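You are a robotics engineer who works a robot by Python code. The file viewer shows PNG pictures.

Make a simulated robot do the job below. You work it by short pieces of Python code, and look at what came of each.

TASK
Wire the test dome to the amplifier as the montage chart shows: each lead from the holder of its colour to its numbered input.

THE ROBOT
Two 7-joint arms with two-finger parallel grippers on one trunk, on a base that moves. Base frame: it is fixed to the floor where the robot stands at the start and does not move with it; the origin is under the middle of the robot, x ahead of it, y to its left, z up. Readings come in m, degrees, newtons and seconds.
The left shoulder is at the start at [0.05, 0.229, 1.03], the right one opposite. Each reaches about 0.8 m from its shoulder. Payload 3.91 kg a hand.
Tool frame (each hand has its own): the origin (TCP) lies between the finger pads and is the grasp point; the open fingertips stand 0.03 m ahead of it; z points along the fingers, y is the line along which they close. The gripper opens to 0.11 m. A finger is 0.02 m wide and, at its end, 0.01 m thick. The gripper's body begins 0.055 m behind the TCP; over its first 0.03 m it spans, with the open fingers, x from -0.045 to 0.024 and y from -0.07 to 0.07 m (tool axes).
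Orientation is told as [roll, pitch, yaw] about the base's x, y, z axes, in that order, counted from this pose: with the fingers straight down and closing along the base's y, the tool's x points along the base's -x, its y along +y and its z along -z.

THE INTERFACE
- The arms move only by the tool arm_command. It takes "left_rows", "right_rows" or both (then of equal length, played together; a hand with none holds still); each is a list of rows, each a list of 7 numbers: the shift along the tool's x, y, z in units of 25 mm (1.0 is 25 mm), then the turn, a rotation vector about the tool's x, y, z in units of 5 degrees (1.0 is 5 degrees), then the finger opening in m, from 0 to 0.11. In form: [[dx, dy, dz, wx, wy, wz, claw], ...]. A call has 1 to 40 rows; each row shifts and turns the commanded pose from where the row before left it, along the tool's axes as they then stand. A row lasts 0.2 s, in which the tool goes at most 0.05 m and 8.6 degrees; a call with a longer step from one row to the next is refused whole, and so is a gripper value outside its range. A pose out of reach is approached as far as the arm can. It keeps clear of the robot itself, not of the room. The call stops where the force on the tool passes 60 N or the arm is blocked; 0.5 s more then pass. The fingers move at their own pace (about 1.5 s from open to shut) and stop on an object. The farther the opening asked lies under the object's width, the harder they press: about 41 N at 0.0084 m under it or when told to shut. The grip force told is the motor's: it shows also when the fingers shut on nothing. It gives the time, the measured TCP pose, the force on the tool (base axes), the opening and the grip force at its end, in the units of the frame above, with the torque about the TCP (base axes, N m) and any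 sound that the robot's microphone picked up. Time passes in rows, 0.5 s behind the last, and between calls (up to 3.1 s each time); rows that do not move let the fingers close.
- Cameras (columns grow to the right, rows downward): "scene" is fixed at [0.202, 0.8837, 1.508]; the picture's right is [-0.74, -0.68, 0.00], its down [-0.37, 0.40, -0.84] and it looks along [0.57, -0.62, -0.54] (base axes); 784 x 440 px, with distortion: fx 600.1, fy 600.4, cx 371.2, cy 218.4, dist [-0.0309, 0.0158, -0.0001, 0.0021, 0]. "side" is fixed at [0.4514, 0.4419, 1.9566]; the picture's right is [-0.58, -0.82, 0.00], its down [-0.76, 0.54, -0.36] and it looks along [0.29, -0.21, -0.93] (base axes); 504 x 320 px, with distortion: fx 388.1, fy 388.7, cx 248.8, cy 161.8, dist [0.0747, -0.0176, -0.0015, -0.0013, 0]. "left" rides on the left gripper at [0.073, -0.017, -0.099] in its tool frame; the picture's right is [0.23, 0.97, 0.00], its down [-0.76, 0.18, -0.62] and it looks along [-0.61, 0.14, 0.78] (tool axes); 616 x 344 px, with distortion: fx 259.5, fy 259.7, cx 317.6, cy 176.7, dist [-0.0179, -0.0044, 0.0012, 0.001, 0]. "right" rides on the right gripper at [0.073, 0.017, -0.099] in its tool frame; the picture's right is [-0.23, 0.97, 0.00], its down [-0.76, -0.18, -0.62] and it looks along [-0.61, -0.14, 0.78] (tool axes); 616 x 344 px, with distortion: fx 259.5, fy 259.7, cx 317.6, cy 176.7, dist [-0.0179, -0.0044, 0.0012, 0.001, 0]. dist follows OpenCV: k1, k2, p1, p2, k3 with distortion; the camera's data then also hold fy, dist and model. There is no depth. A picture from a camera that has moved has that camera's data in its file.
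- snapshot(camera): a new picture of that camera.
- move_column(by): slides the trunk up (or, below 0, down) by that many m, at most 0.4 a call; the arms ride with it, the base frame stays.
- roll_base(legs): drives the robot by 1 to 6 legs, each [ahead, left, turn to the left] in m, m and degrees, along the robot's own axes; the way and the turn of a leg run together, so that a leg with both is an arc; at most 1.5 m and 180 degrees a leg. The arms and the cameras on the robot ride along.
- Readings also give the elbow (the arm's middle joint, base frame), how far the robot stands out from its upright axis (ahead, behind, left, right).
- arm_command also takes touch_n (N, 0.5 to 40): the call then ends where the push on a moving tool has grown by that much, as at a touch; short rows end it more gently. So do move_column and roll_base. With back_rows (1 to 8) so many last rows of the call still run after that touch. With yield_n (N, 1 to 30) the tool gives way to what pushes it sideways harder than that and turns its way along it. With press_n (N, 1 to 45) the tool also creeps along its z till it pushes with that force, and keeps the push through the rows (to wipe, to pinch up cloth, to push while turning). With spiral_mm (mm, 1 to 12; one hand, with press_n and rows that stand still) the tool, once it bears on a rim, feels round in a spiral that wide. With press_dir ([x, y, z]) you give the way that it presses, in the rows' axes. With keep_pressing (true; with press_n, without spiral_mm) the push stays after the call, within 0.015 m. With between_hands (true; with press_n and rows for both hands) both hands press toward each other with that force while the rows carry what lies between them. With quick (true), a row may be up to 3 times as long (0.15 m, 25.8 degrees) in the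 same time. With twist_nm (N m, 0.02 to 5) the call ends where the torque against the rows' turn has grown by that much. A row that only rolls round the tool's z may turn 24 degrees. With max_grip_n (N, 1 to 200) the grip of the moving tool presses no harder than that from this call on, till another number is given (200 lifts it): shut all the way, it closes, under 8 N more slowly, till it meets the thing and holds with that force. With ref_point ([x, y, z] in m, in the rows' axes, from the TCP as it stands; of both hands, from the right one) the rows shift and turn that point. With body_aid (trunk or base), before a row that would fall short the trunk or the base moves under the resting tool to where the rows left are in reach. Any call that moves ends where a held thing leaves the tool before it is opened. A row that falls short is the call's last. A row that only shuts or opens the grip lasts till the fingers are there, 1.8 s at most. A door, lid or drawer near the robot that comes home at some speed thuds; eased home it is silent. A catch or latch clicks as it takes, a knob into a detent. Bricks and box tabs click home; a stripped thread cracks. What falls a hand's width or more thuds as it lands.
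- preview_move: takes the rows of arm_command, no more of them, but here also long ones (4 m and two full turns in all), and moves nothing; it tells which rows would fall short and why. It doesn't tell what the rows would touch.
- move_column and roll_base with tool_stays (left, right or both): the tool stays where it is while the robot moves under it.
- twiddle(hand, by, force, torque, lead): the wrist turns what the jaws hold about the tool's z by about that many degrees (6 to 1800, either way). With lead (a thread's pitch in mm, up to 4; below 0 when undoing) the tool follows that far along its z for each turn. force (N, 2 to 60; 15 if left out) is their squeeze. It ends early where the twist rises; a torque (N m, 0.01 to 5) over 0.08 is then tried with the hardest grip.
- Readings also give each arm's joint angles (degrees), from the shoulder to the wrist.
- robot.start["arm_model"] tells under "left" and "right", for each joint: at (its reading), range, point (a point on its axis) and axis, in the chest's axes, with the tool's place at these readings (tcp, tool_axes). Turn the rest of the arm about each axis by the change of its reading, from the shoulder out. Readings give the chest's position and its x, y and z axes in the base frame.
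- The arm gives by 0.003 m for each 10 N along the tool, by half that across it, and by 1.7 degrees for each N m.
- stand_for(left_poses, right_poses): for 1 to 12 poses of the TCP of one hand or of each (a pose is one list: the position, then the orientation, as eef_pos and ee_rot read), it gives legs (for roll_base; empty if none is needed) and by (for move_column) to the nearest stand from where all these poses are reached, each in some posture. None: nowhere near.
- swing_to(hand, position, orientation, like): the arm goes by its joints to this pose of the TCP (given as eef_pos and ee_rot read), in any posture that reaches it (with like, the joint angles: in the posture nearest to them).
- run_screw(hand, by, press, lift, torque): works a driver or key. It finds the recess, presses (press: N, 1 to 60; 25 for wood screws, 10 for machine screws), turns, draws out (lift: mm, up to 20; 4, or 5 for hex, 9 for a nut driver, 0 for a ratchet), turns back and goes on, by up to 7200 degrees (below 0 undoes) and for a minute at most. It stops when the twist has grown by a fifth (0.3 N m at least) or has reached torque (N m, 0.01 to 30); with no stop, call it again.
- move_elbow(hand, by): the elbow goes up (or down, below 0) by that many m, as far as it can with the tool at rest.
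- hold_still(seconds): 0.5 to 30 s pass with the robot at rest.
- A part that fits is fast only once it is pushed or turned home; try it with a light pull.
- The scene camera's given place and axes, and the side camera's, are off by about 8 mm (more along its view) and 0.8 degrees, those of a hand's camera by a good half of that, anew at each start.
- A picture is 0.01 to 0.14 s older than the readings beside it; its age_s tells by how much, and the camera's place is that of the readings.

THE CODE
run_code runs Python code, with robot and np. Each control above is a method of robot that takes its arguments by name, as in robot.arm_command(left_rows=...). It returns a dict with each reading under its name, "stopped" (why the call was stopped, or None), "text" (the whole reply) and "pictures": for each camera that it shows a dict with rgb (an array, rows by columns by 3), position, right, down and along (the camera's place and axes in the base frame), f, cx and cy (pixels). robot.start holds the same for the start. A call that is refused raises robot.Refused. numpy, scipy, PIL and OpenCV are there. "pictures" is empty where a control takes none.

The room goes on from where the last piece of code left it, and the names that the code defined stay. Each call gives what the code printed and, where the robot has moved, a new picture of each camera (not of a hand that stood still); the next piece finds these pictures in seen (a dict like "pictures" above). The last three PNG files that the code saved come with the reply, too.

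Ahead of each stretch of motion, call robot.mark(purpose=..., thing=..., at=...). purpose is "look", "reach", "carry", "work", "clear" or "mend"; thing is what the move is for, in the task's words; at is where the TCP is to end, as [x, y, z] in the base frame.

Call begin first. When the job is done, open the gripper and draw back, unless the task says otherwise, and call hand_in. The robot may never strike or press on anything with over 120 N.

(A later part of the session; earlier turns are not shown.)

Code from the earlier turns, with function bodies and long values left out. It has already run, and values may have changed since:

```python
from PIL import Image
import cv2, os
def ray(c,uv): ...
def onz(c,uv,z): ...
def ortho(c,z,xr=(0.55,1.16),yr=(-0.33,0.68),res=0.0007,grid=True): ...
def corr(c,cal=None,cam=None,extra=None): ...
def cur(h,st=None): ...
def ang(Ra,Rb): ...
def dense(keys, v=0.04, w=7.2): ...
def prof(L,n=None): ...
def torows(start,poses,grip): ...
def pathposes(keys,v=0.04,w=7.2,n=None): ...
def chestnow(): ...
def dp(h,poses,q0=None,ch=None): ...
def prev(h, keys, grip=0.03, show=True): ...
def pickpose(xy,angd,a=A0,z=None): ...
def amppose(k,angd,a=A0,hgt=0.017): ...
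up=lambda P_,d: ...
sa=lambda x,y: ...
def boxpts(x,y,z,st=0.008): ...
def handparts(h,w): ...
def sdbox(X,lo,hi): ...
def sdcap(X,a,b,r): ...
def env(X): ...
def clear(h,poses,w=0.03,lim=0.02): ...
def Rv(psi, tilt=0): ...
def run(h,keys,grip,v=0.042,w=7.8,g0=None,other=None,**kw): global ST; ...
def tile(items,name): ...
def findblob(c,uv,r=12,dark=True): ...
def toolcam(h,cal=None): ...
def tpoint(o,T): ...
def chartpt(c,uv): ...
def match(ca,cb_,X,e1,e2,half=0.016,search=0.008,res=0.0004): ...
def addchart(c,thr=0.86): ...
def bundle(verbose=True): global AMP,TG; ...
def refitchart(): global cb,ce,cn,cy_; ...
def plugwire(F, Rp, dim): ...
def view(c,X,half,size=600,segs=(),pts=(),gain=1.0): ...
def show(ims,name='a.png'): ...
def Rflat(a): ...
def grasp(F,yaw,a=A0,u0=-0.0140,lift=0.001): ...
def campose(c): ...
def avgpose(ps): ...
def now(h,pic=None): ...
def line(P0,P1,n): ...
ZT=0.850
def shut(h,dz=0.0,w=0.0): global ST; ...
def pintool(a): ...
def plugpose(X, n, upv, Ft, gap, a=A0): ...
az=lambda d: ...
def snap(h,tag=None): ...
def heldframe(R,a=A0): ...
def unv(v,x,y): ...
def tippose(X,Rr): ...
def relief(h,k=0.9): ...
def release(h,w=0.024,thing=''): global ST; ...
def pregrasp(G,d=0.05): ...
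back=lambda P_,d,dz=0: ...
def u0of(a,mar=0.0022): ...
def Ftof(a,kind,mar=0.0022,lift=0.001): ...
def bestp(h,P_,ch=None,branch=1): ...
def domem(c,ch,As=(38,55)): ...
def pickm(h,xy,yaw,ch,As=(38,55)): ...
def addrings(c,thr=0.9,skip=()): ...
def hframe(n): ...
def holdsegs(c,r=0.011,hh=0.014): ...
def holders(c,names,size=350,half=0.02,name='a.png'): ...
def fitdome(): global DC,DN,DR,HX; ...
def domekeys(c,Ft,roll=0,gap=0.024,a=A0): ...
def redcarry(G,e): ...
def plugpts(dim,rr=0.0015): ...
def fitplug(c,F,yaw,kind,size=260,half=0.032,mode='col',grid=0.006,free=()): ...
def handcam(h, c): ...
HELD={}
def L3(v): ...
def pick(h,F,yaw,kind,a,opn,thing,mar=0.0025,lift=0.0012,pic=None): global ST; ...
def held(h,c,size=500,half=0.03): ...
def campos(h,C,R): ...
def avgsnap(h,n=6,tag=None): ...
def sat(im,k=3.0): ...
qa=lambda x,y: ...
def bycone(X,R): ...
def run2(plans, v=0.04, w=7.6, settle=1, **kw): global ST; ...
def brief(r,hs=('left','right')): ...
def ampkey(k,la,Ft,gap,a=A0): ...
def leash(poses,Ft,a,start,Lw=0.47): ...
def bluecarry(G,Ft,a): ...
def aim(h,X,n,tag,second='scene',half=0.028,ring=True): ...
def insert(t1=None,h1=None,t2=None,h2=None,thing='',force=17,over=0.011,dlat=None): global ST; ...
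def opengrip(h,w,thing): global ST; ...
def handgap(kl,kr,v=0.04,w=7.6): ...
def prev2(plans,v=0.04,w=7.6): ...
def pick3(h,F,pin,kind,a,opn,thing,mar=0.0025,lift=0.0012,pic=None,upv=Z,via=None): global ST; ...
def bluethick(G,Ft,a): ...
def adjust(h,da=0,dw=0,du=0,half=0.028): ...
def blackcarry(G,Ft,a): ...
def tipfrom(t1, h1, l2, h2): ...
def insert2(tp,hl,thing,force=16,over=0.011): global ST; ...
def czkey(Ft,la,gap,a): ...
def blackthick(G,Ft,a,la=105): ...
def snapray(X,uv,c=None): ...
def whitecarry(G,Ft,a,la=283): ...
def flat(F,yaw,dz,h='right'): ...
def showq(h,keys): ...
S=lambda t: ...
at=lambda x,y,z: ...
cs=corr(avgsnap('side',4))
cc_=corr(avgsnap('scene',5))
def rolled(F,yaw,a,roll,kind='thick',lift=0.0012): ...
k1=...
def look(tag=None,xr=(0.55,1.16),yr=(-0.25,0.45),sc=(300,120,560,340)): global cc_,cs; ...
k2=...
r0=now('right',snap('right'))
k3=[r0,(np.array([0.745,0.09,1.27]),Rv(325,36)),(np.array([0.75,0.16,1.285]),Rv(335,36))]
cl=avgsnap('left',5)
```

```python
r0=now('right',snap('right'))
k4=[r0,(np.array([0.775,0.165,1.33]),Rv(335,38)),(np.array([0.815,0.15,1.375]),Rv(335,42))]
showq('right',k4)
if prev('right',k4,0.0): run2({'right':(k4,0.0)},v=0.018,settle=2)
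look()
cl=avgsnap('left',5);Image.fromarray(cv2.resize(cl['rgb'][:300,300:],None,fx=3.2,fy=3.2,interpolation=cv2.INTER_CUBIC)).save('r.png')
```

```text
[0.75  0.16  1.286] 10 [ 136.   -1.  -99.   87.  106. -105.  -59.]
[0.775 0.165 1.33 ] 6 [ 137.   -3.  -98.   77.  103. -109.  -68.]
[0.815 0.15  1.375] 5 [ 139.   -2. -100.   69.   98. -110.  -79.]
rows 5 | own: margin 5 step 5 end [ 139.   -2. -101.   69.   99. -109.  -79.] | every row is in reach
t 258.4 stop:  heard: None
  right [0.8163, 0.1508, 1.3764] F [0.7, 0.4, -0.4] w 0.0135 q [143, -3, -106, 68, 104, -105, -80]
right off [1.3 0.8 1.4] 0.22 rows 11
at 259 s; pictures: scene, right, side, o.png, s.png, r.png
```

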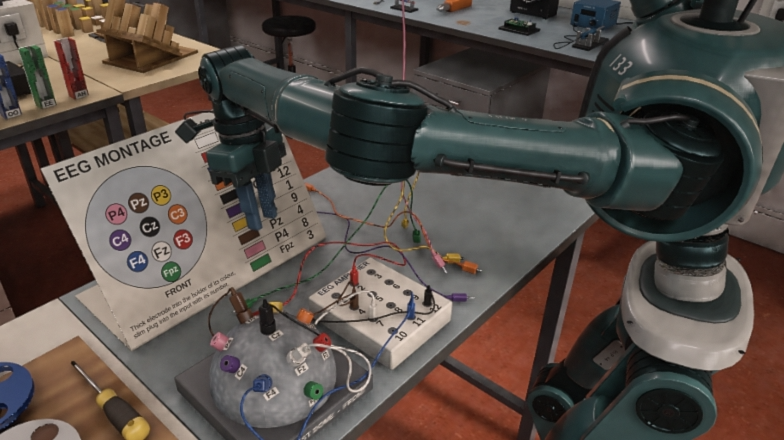

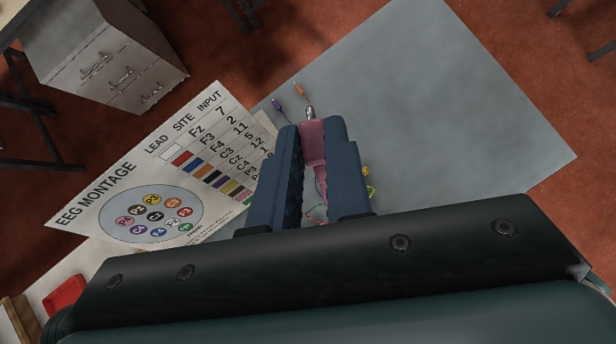

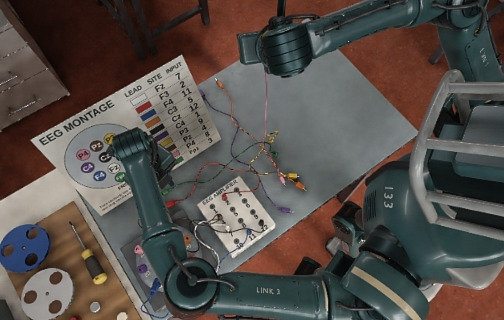

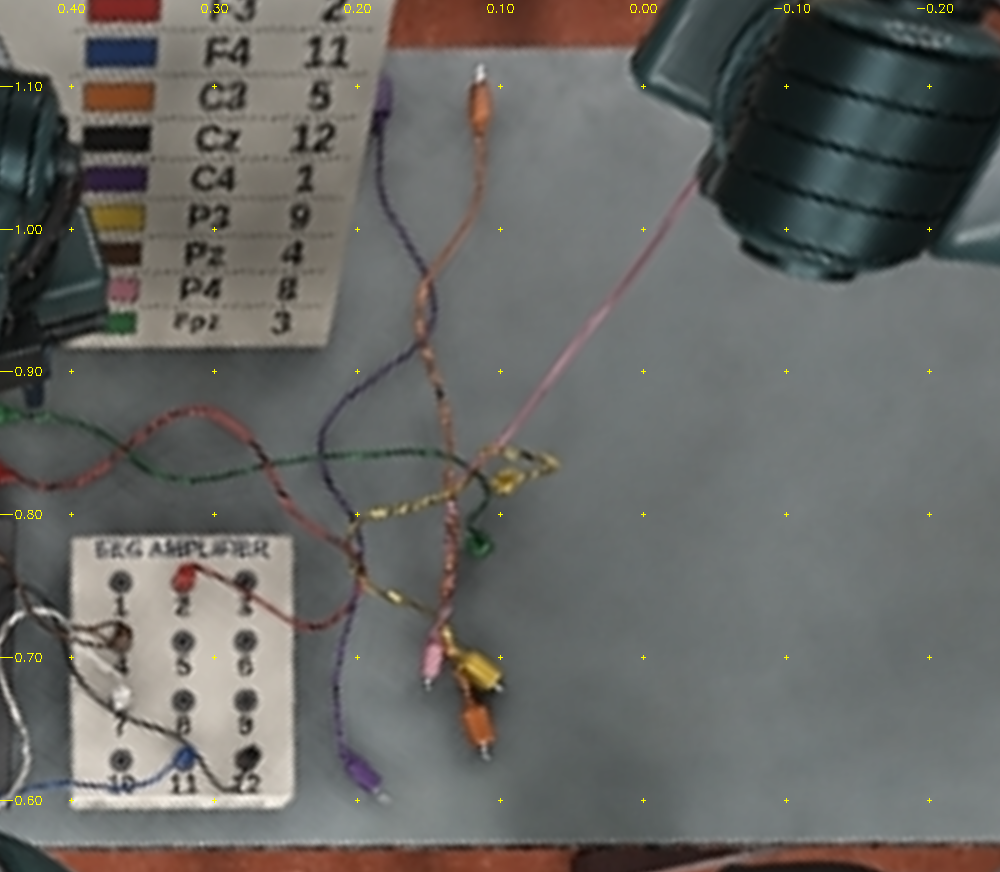

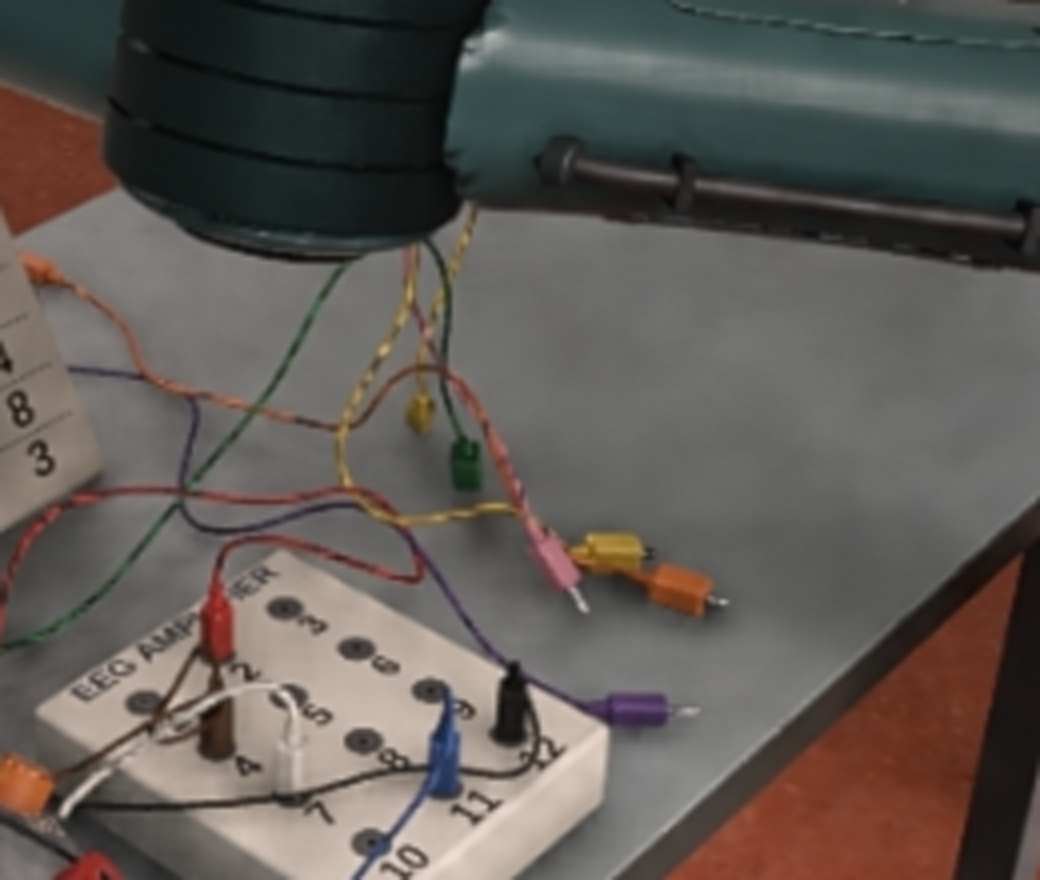

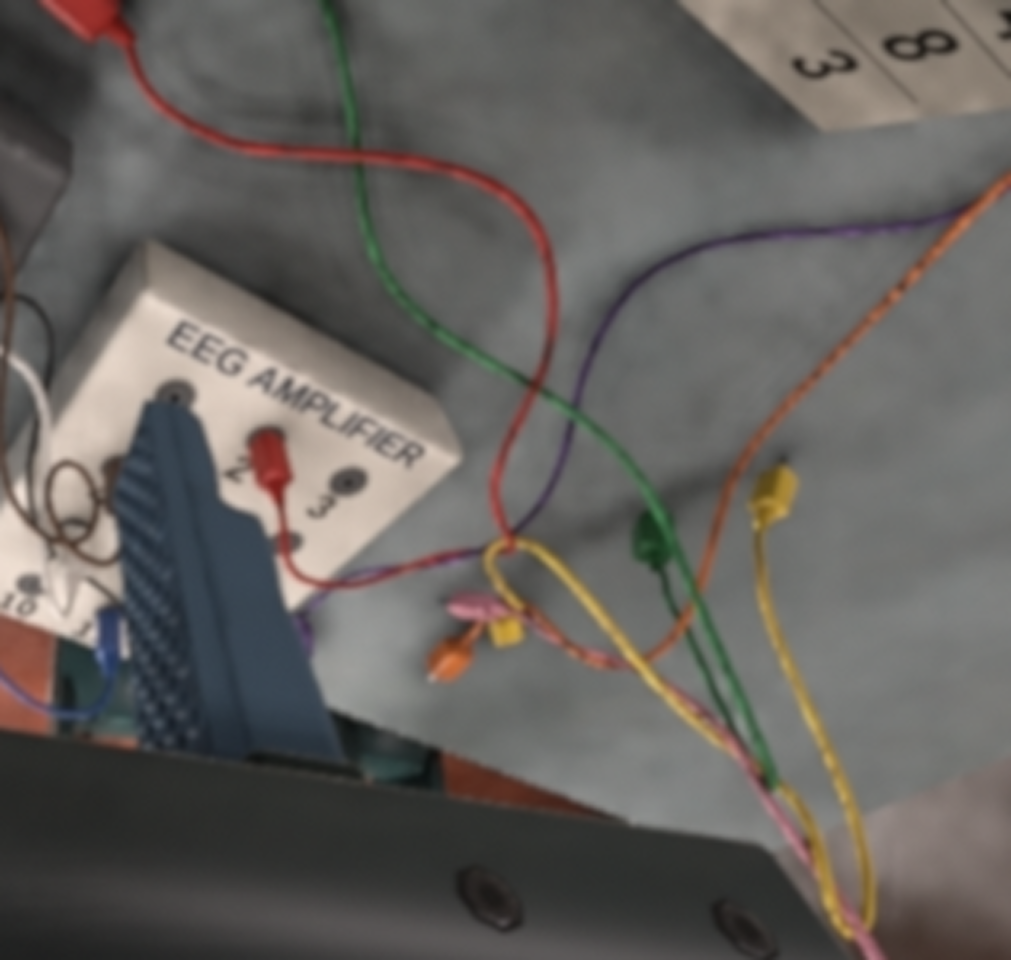

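```python
r0=now('right',snap('right'))
k5=[r0,(np.array([0.83,0.125,1.425]),Rv(335,50)),(np.array([0.83,0.10,1.475]),Rv(335,58))]
showq('right',k5)
if prev('right',k5,0.0): run2({'right':(k5,0.0)},v=0.014,settle=3)
look()
cl=avgsnap('left',5);Image.fromarray(cv2.resize(cl['rgb'][:344,300:],None,fx=3,fy=3,interpolation=cv2.INTER_CUBIC)).save('r.png')
```

```text
[0.816 0.151 1.376] 5 [ 138.   -2. -100.   69.   98. -110.  -79.]
[0.83  0.125 1.425] 7 [ 146.   -1. -107.   68.   97. -108.  -87.]
[0.83  0.1   1.475] 10 [ 154.   -1. -113.   68.   96. -105.  -92.]
rows 5 | own: margin 9 step 5 end [ 156.   -2. -116.   68.  100. -103.  -93.] | every row is in reach
t 261.6 stop:  heard: None
  right [0.8297, 0.0978, 1.4738] F [0.9, 0.2, -1.1] w 0.0135 q [152, 0, -110, 68, 94, -106, -91]
right off [-0.3 -2.2 -1.2] 0.37 rows 14
at 262 s; pictures: scene, right, side, o.png, s.png, r.png
```

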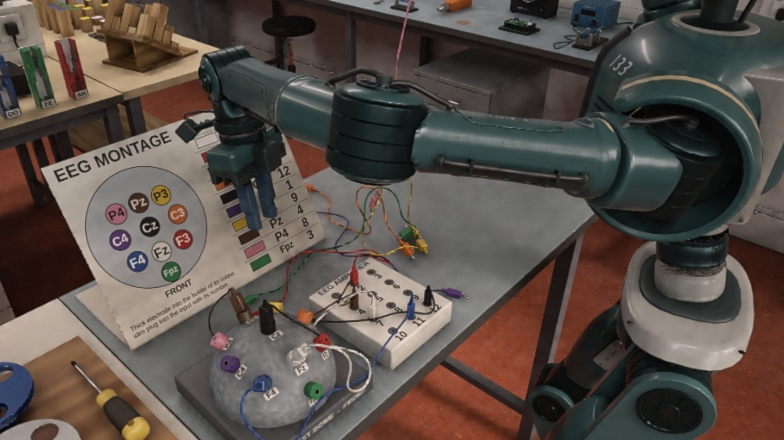

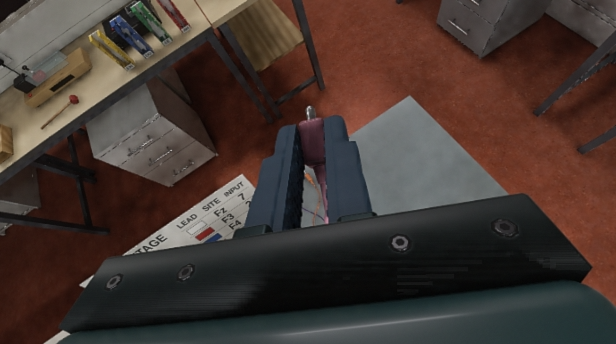

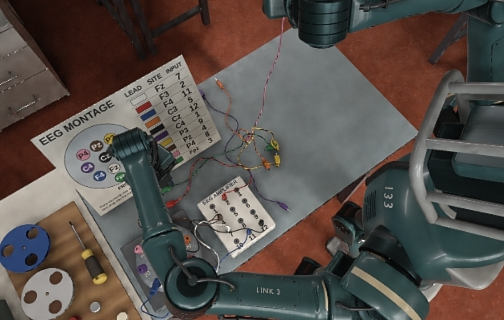

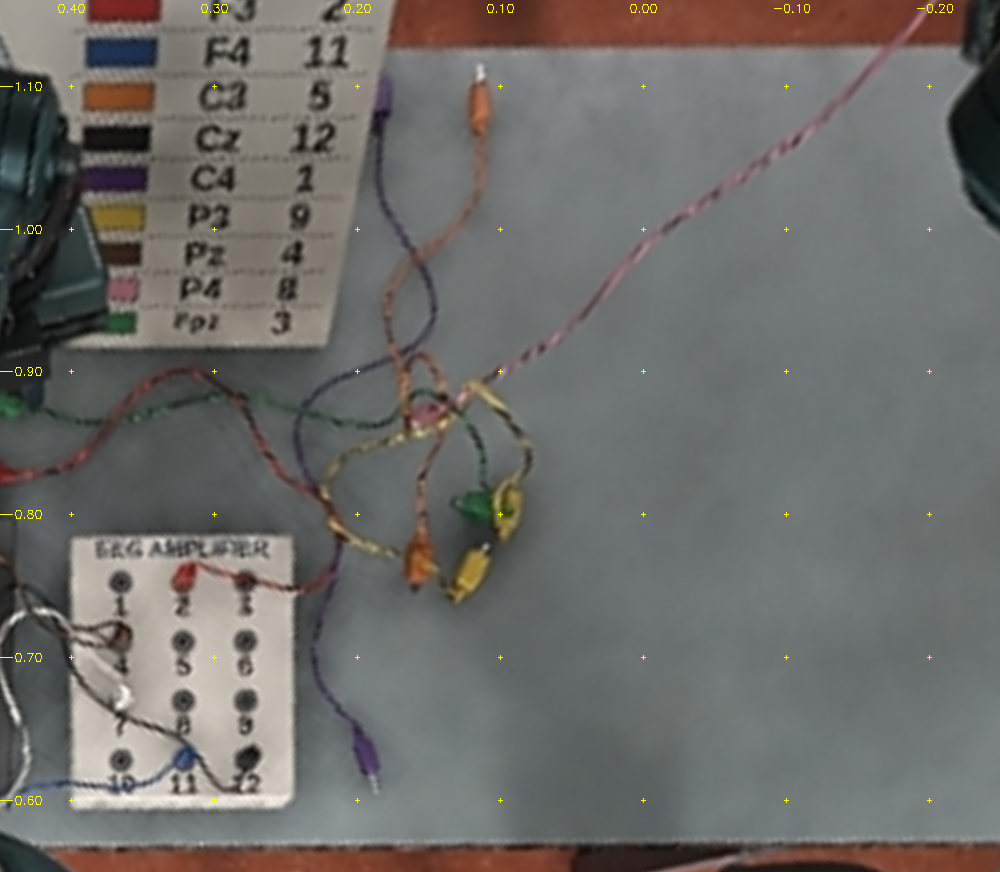

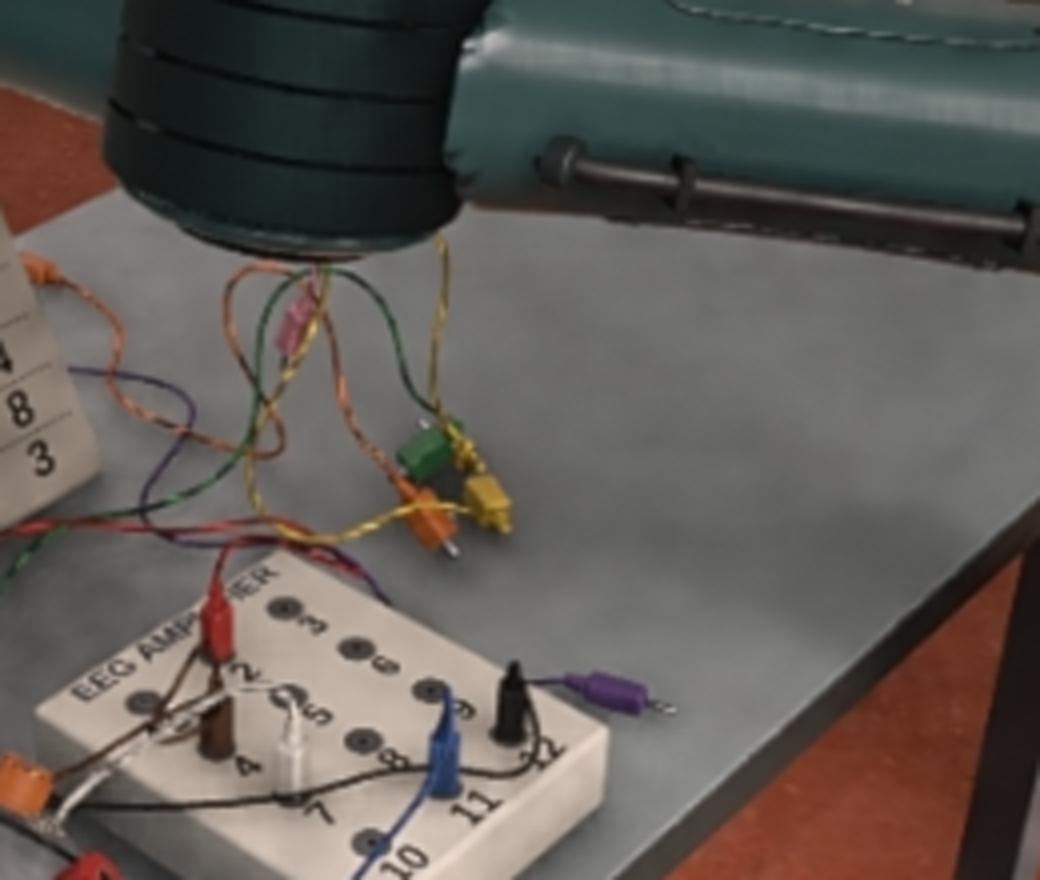

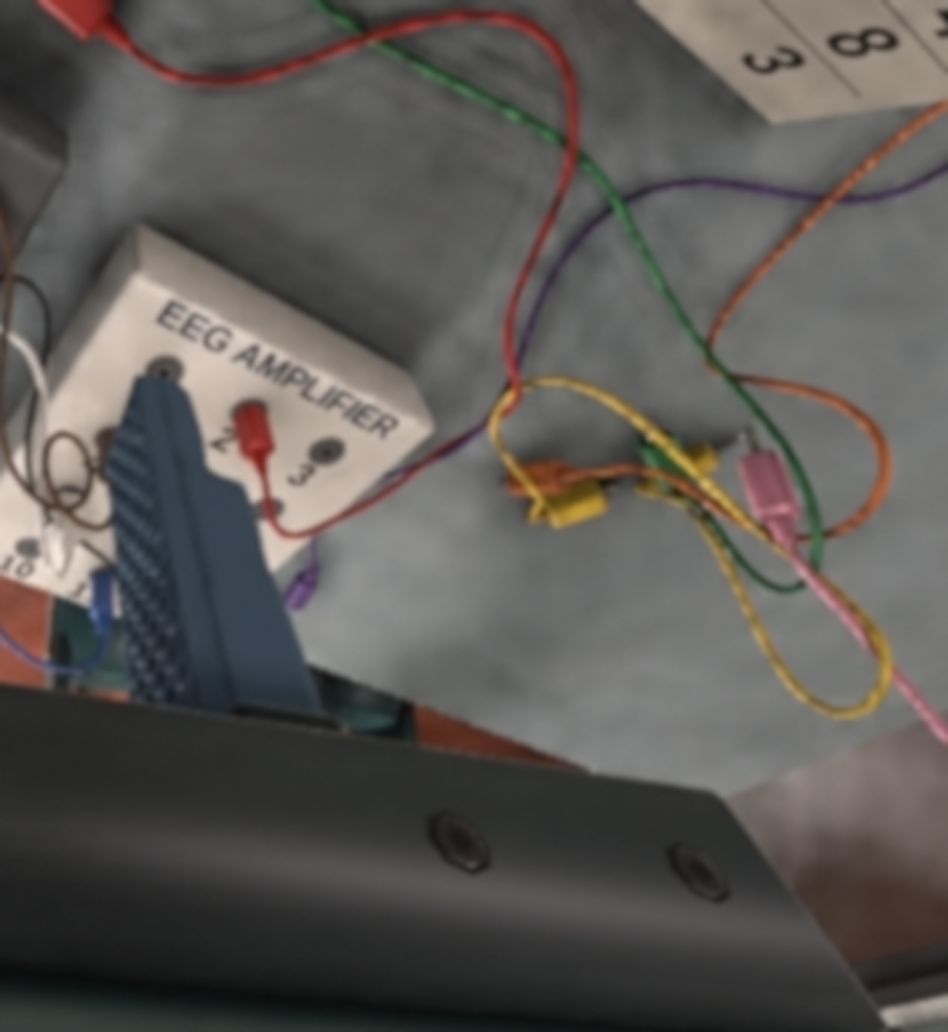

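```python
r0=now('right',snap('right'))
k6=[r0,(np.array([0.84,0.075,1.52]),Rv(335,63)),(np.array([0.86,0.02,1.55]),Rv(335,66))]
showq('right',k6)
if prev('right',k6,0.0): run2({'right':(k6,0.0)},v=0.014,settle=3)
look()
cl=avgsnap('left',5);Image.fromarray(cv2.resize(cl['rgb'][:344,300:],None,fx=3,fy=3,interpolation=cv2.INTER_CUBIC)).save('r.png')
```

```text
[0.829 0.099 1.474] 10 [ 154.   -0. -113.   69.   97. -105.  -92.]
[0.84  0.075 1.52 ] 11 [ 156.    1. -114.   65.   92. -104.  -99.]
[0.86 0.02 1.55] 11 [ 159.    8. -117.   68.   89. -101. -105.]
rows 5 | own: margin 11 step 4 end [ 158.    8. -114.   68.   86. -103. -105.] | every row is in reach
t 264.8 stop:  heard: None
  right [0.8598, 0.0203, 1.5487] F [-0.9, -0.2, 0.2] w 0.0135 q [157, 8, -114, 67, 86, -102, -105]
right off [-0.2  0.3 -1.3] 0.44 rows 14
at 266 s; pictures: scene, right, side, o.png, s.png, r.png
```

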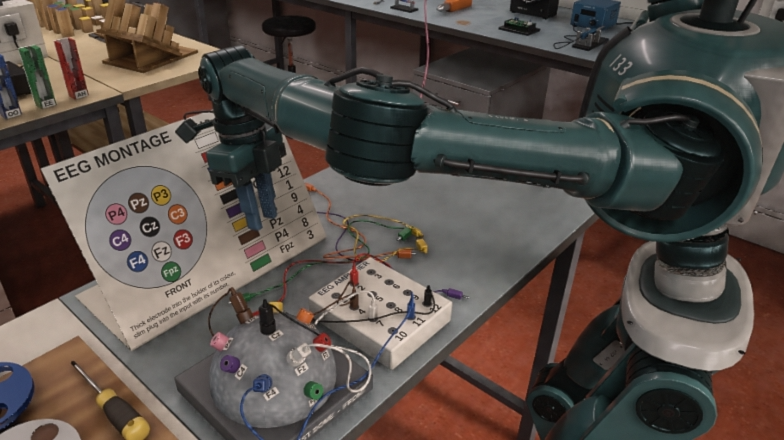

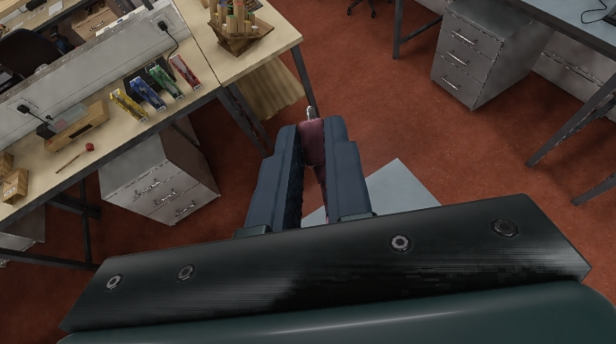

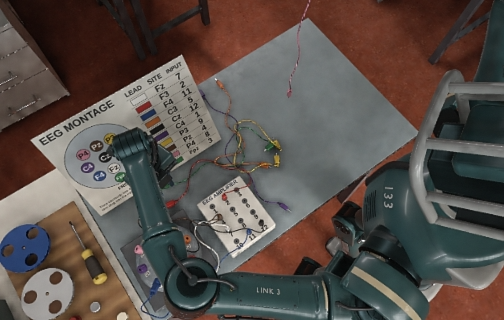

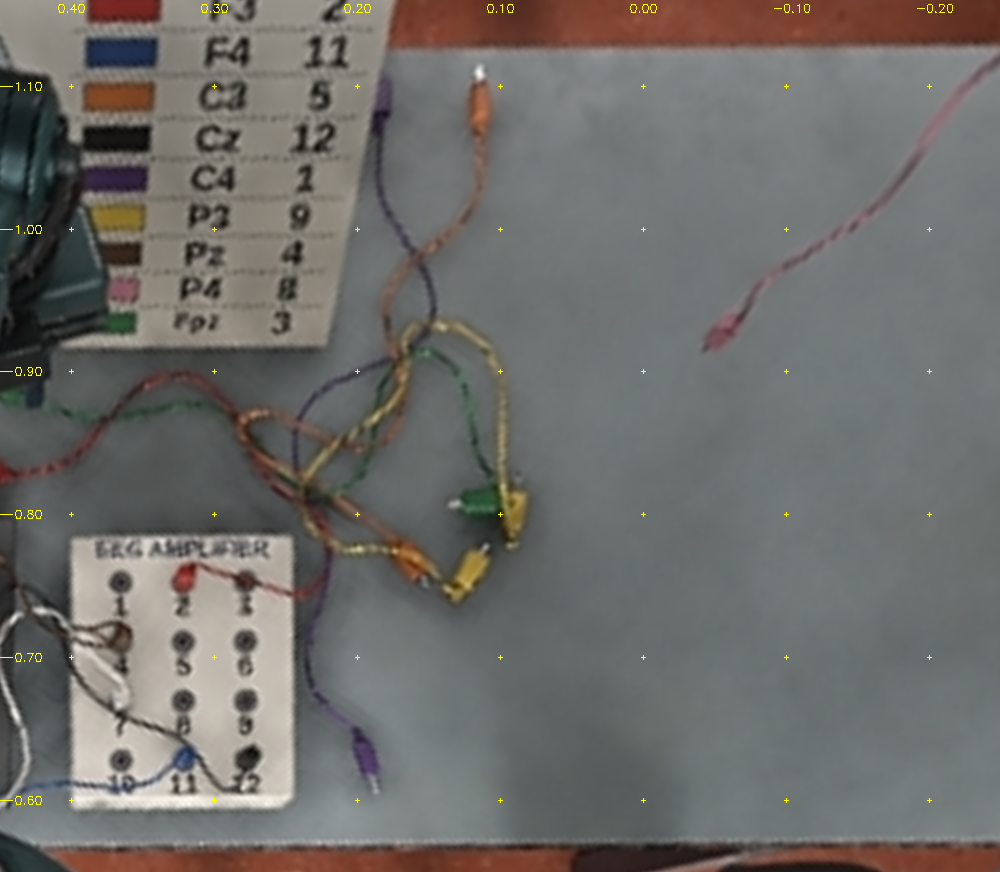

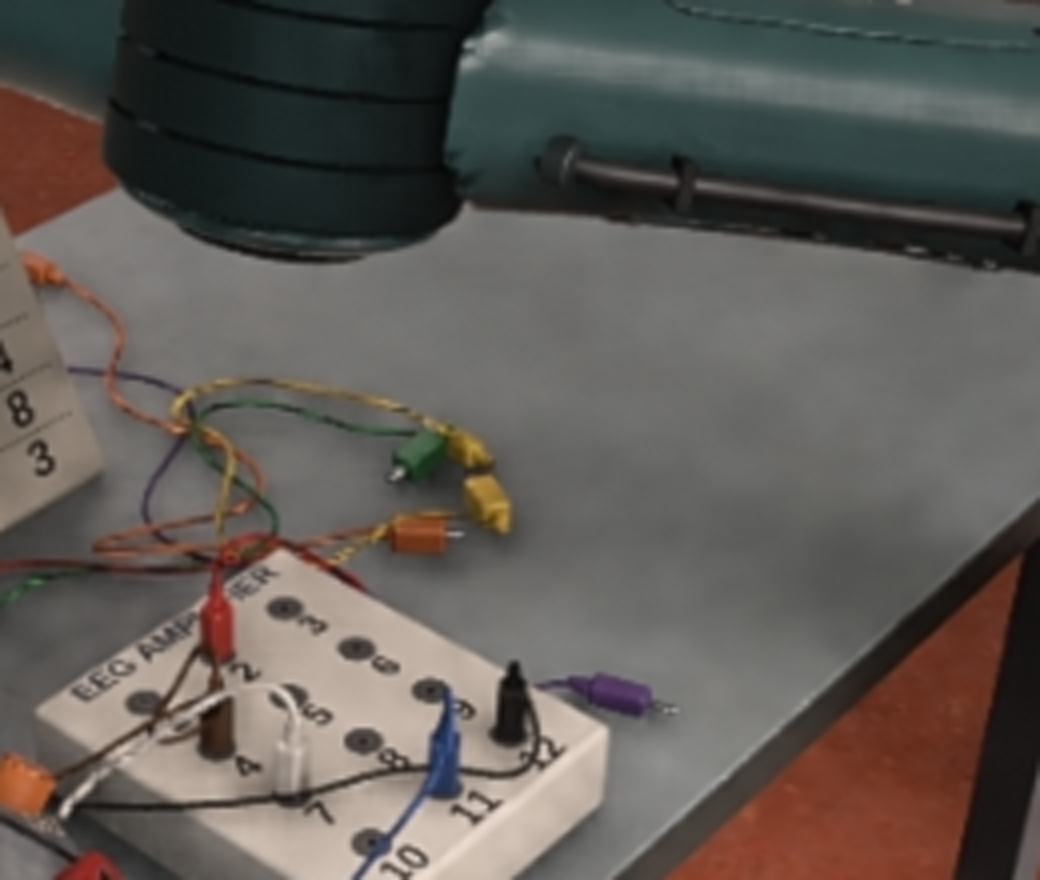

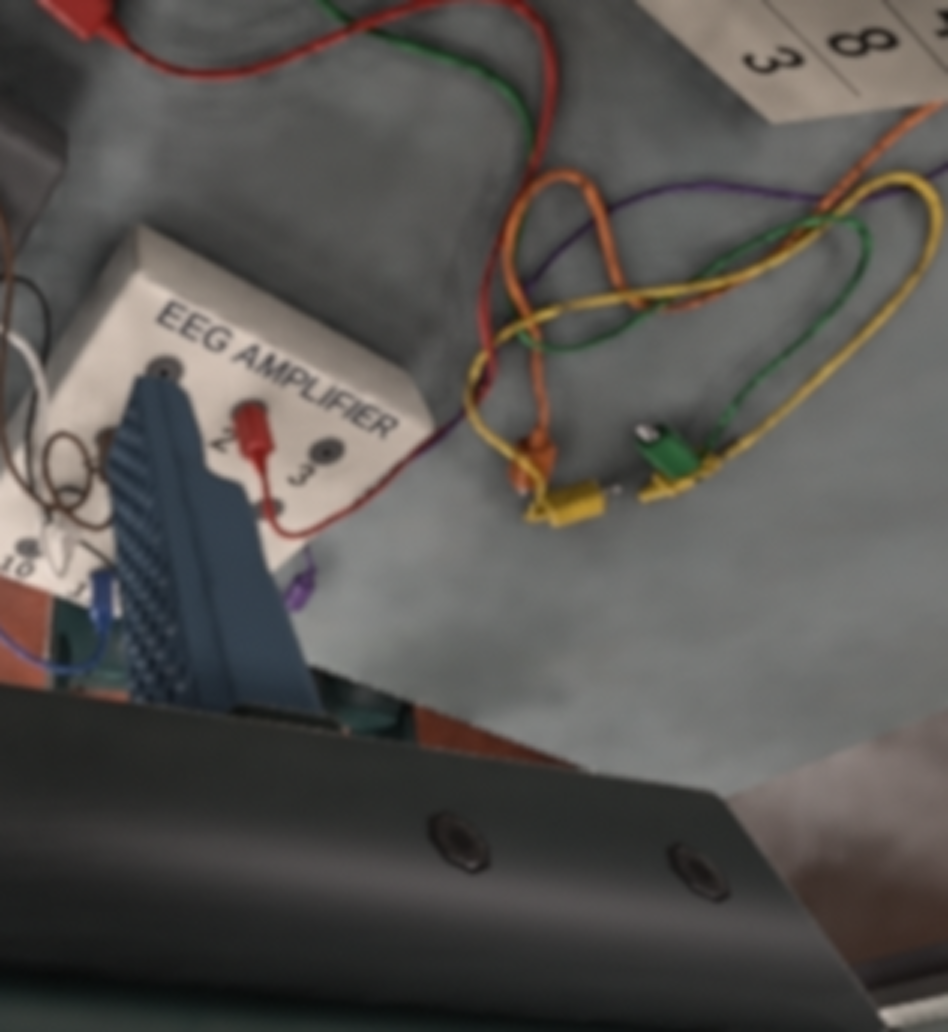

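```python
H=HELD['right'];r0=now('right',snap('right'))
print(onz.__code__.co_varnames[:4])
o,d=ray(cs,(288,97));C=r0[0]+r0[1]@(H['Ft']-0.036*pintool(H['a'])[0]);print('neck',C)
for z in (0.96,0.98,1.0,1.02): print((o+d*(z-o[2])/d[2]).round(3))
END=flat((0.745,-0.235),-85,0.001)
kp=[r0,(np.array([0.98,-0.09,1.50]),Rv(340,62)),(np.array([1.07,-0.17,1.425]),Rv(340,55)),(np.array([1.01,-0.195,1.37]),Rv(335,48)),(np.array([0.92,-0.20,1.26]),Rv(322,40)),(np.array([0.84,-0.14,1.12]),Rv(305,38)),(np.array([0.765,-0.135,0.99]),Rv(288,42)),(END[0]+[0,0.02,0.03],END[1]),END]
showq('right',kp);print(clear('right',pathposes(kp),0.014,0.02));prev('right',kp,0.0)
```

```text
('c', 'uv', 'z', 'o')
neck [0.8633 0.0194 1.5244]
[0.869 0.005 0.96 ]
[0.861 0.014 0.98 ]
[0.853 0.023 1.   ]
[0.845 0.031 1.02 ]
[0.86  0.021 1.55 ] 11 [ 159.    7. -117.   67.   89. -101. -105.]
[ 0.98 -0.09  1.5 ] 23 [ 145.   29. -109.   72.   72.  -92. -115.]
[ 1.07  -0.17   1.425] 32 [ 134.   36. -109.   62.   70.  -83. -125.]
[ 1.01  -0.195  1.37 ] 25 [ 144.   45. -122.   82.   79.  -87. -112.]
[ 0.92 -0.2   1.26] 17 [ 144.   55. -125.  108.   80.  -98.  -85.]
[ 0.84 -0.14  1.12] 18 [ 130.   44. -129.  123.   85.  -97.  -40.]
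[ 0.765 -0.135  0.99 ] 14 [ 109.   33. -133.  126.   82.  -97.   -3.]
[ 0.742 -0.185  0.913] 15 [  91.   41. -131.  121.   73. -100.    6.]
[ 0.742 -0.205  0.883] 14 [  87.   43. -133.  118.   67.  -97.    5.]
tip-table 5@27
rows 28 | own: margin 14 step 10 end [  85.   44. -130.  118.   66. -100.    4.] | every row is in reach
at 266 s; pictures: scene, side
```

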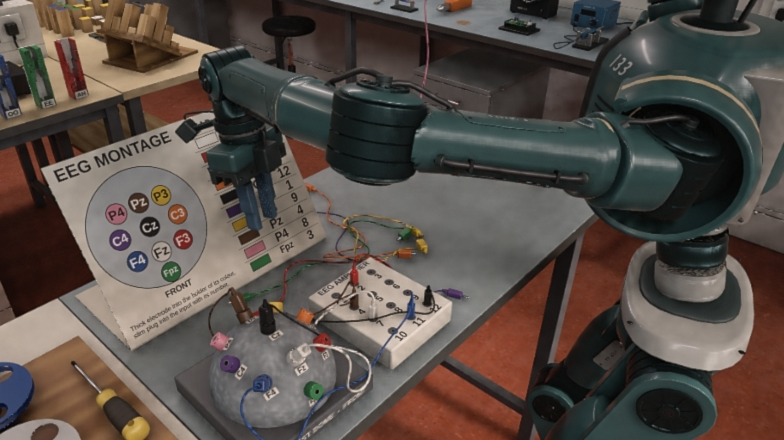

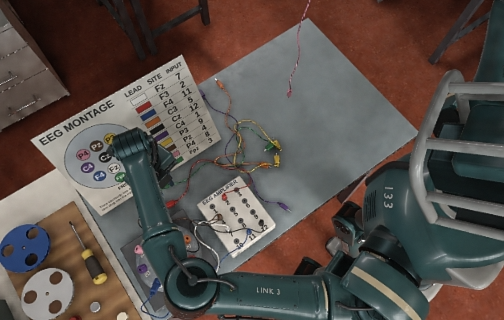

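```python
kp=[r0,(np.array([0.98,-0.09,1.51]),Rv(340,62)),(np.array([1.07,-0.165,1.44]),Rv(340,55)),(np.array([1.04,-0.18,1.412]),Rv(337,52)),(np.array([0.96,-0.20,1.375]),Rv(330,46)),(np.array([0.89,-0.20,1.27]),Rv(320,38)),(np.array([0.83,-0.14,1.12]),Rv(305,38)),(np.array([0.765,-0.135,0.99]),Rv(288,42)),(END[0]+[0,0.02,0.03],END[1]),END]
if prev('right',kp,0.0):
    robot.mark(purpose='carry',thing='pink lead, laid clear of the tangle',at=L3(END[0]))
    run2({'right':(kp,0.0)},v=0.03)
look(yr=(-0.33,0.45))
```

```text
rows 28 | own: margin 14 step 10 end [  85.   44. -130.  118.   66. -100.    4.] | every row is in reach
t 274.0 stop:  heard: None
  right [0.7454, -0.2033, 0.8826] F [-0.6, 0.4, 0.7] w 0.0135 q [89, 41, -134, 118, 68, -96, 5]
right off [ 3.   1.7 -0.4] 0.66 rows 38
at 274 s; pictures: scene, right, side, o.png, s.png
```

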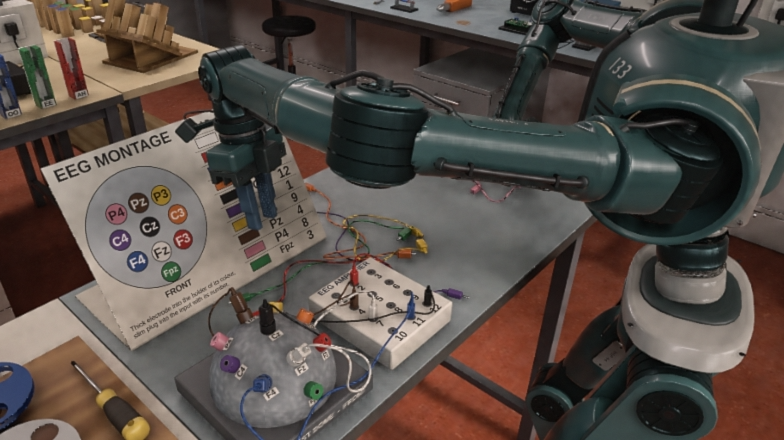

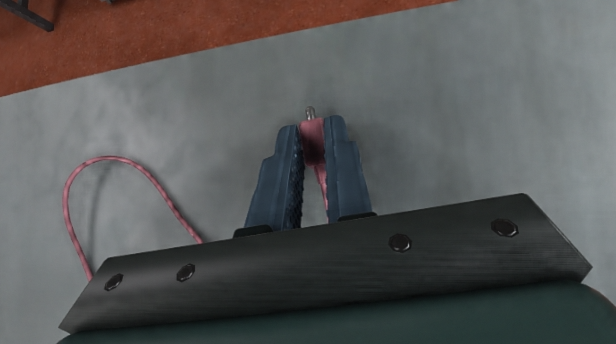

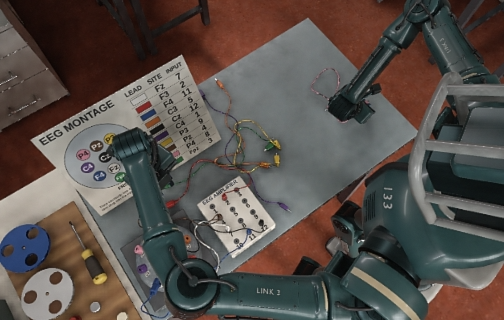

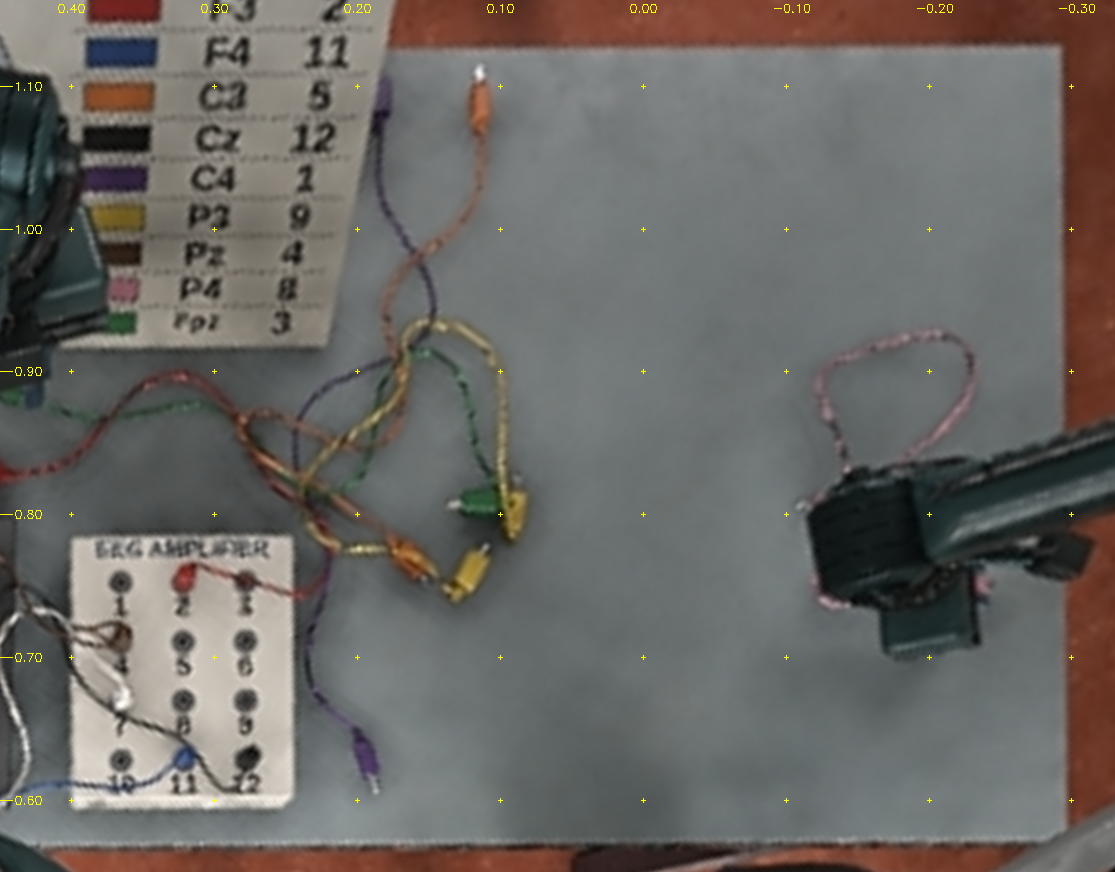

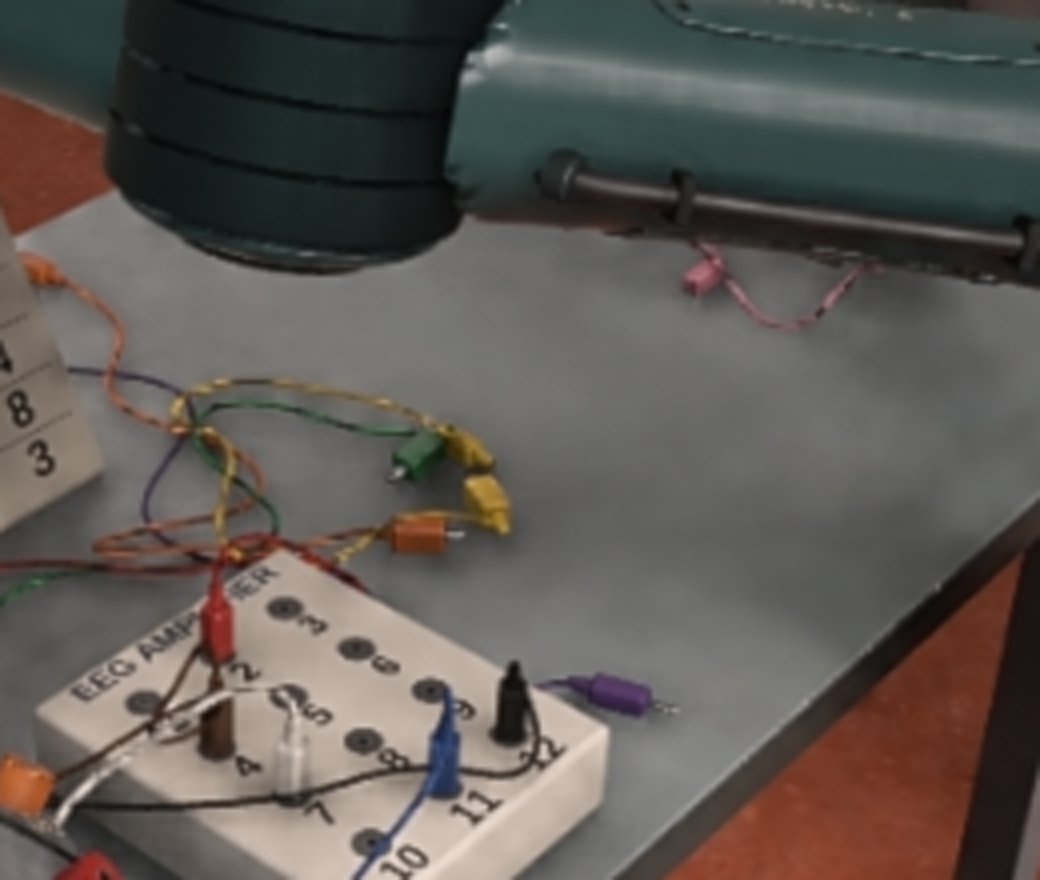

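```python
Fs,ys,vw=fitplug(cc_,(0.808,-0.125),100,'slim',grid=0.01);show([vw,view(cs,np.array([0.81,-0.13,0.855]),0.06,500,gain=1.3)])
print([ (j['range']) for j in robot.start['arm_model']['right']['joints']] if 'joints' in robot.start['arm_model']['right'] else robot.start['arm_model']['right'].keys())
for y in (40,60,80,100,120,140):
    g=grasp(Fs,y,38,u0of(38,0.0025),0.0012)
    for br in (-1,1):
        m,q=bestp('right',g,None,br);print(y,br,round(m),None if q is None else q.round())
```

```text
fit [ 0.8067 -0.1232  0.8551] yaw 99.8 moved [-1.3  1.8  0. ] 
dict_keys(['at', 'range', 'point', 'axis', 'slides', 'tcp', 'tool_axes'])
40 -1 17 [  54.   83. -109.  127.  -32.  -29.  -79.]
40 1 17 [ -36.   44.    3.  127. -141.   33.   -2.]
60 -1 26 [  2.  84. -49. 118. 118.  -3. 119.]
60 1 26 [  2.  84. -49. 118. 118.  -3. 119.]
80 -1 38 [ -9.  75. -25. 106. 124. -35.  98.]
80 1 38 [ 40.  82. -82. 106. -32.  27. -99.]
100 -1 48 [  5.  63. -25.  93. 116. -65.  90.]
100 1 51 [  39.   74.  -72.   93.  -42.   52. -102.]
120 -1 37 [ 34.  62. -54.  80. 122. -78.  75.]
120 1 47 [  65.   65.  -99.   80.  -38.   68. -116.]
140 -1 28 [ 67.  54. -99.  68. 136. -84.  55.]
140 1 33 [  74.   53. -110.   68.  -38.   82. -128.]
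at 274 s; pictures: a.png
```

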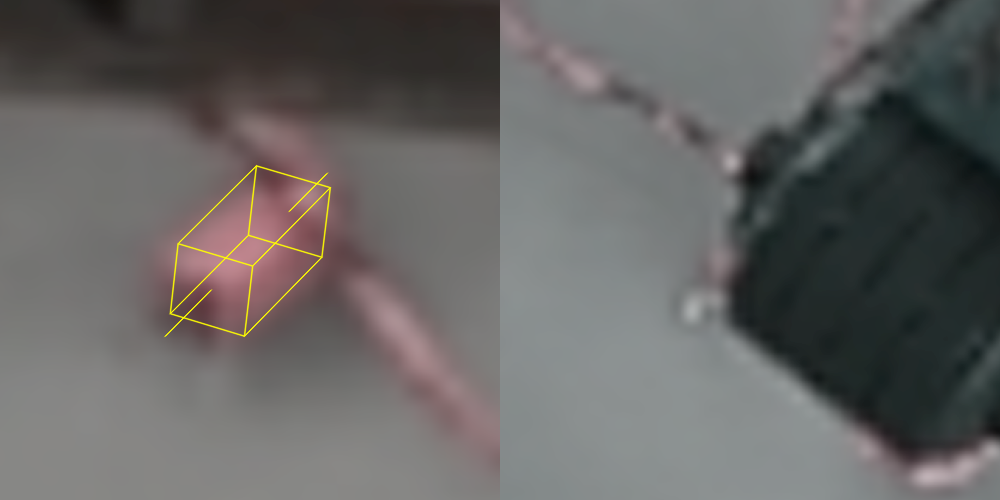

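```python
robot.mark(purpose='clear',thing='pink lead',at=L3(up(cur('right'),0.05)[0]))
ST=robot.arm_command(right_rows=[[0,0,0,0,0,0,0.026]]);brief(ST,['right'])
r0=now('right',snap('right'));K=(np.array([0.79,0.07,1.04]),Rv(0,24))
kr=[r0,up(r0,0.06),(np.array([0.78,-0.09,1.02]),Rv(315,25)),K]
showq('right',kr[2:])
if prev('right',kr):
    robot.mark(purpose='look',thing='tangled leads',at=L3(K[0]))
    run2({'right':(kr,0.026)},settle=0)
cr=avgsnap('right',8);ch=handcam('right',cr)
Image.fromarray(ortho(ch,ZT+0.004,xr=(0.70,0.98),yr=(0.04,0.36),res=0.00028,grid=0.02)).save('o.png')
Image.fromarray(cv2.resize(cr['rgb'],None,fx=2.4,fy=2.4,interpolation=cv2.INTER_CUBIC)).save('r.png')
```

```text
t 274.6 stop:  heard: None
  right [0.7456, -0.2033, 0.8824] F [0.8, -0.3, 0.3] w 0.0257 q [89, 41, -134, 118, 68, -96, 5]
[ 0.78 -0.09  1.02] 13 [ 117.   42. -127.  131.   79.  -84.  -32.]
[0.79 0.07 1.04] 25 [ 114.   22. -117.  119.   78.  -73.  -66.]
rows 16 | own: margin 10 step 6 end [ 105.   26. -108.  119.   74.  -82.  -68.] | every row is in reach
t 278.3 stop:  heard: None
  right [0.7897, 0.07, 1.0384] F [-0.1, 0.3, 1.1] w 0.0257 q [108, 24, -111, 119, 75, -78, -67]
right off [-0.3  0.  -1.6] 0.42 rows 16
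at 278 s; pictures: scene, right, side, o.png, r.png
```

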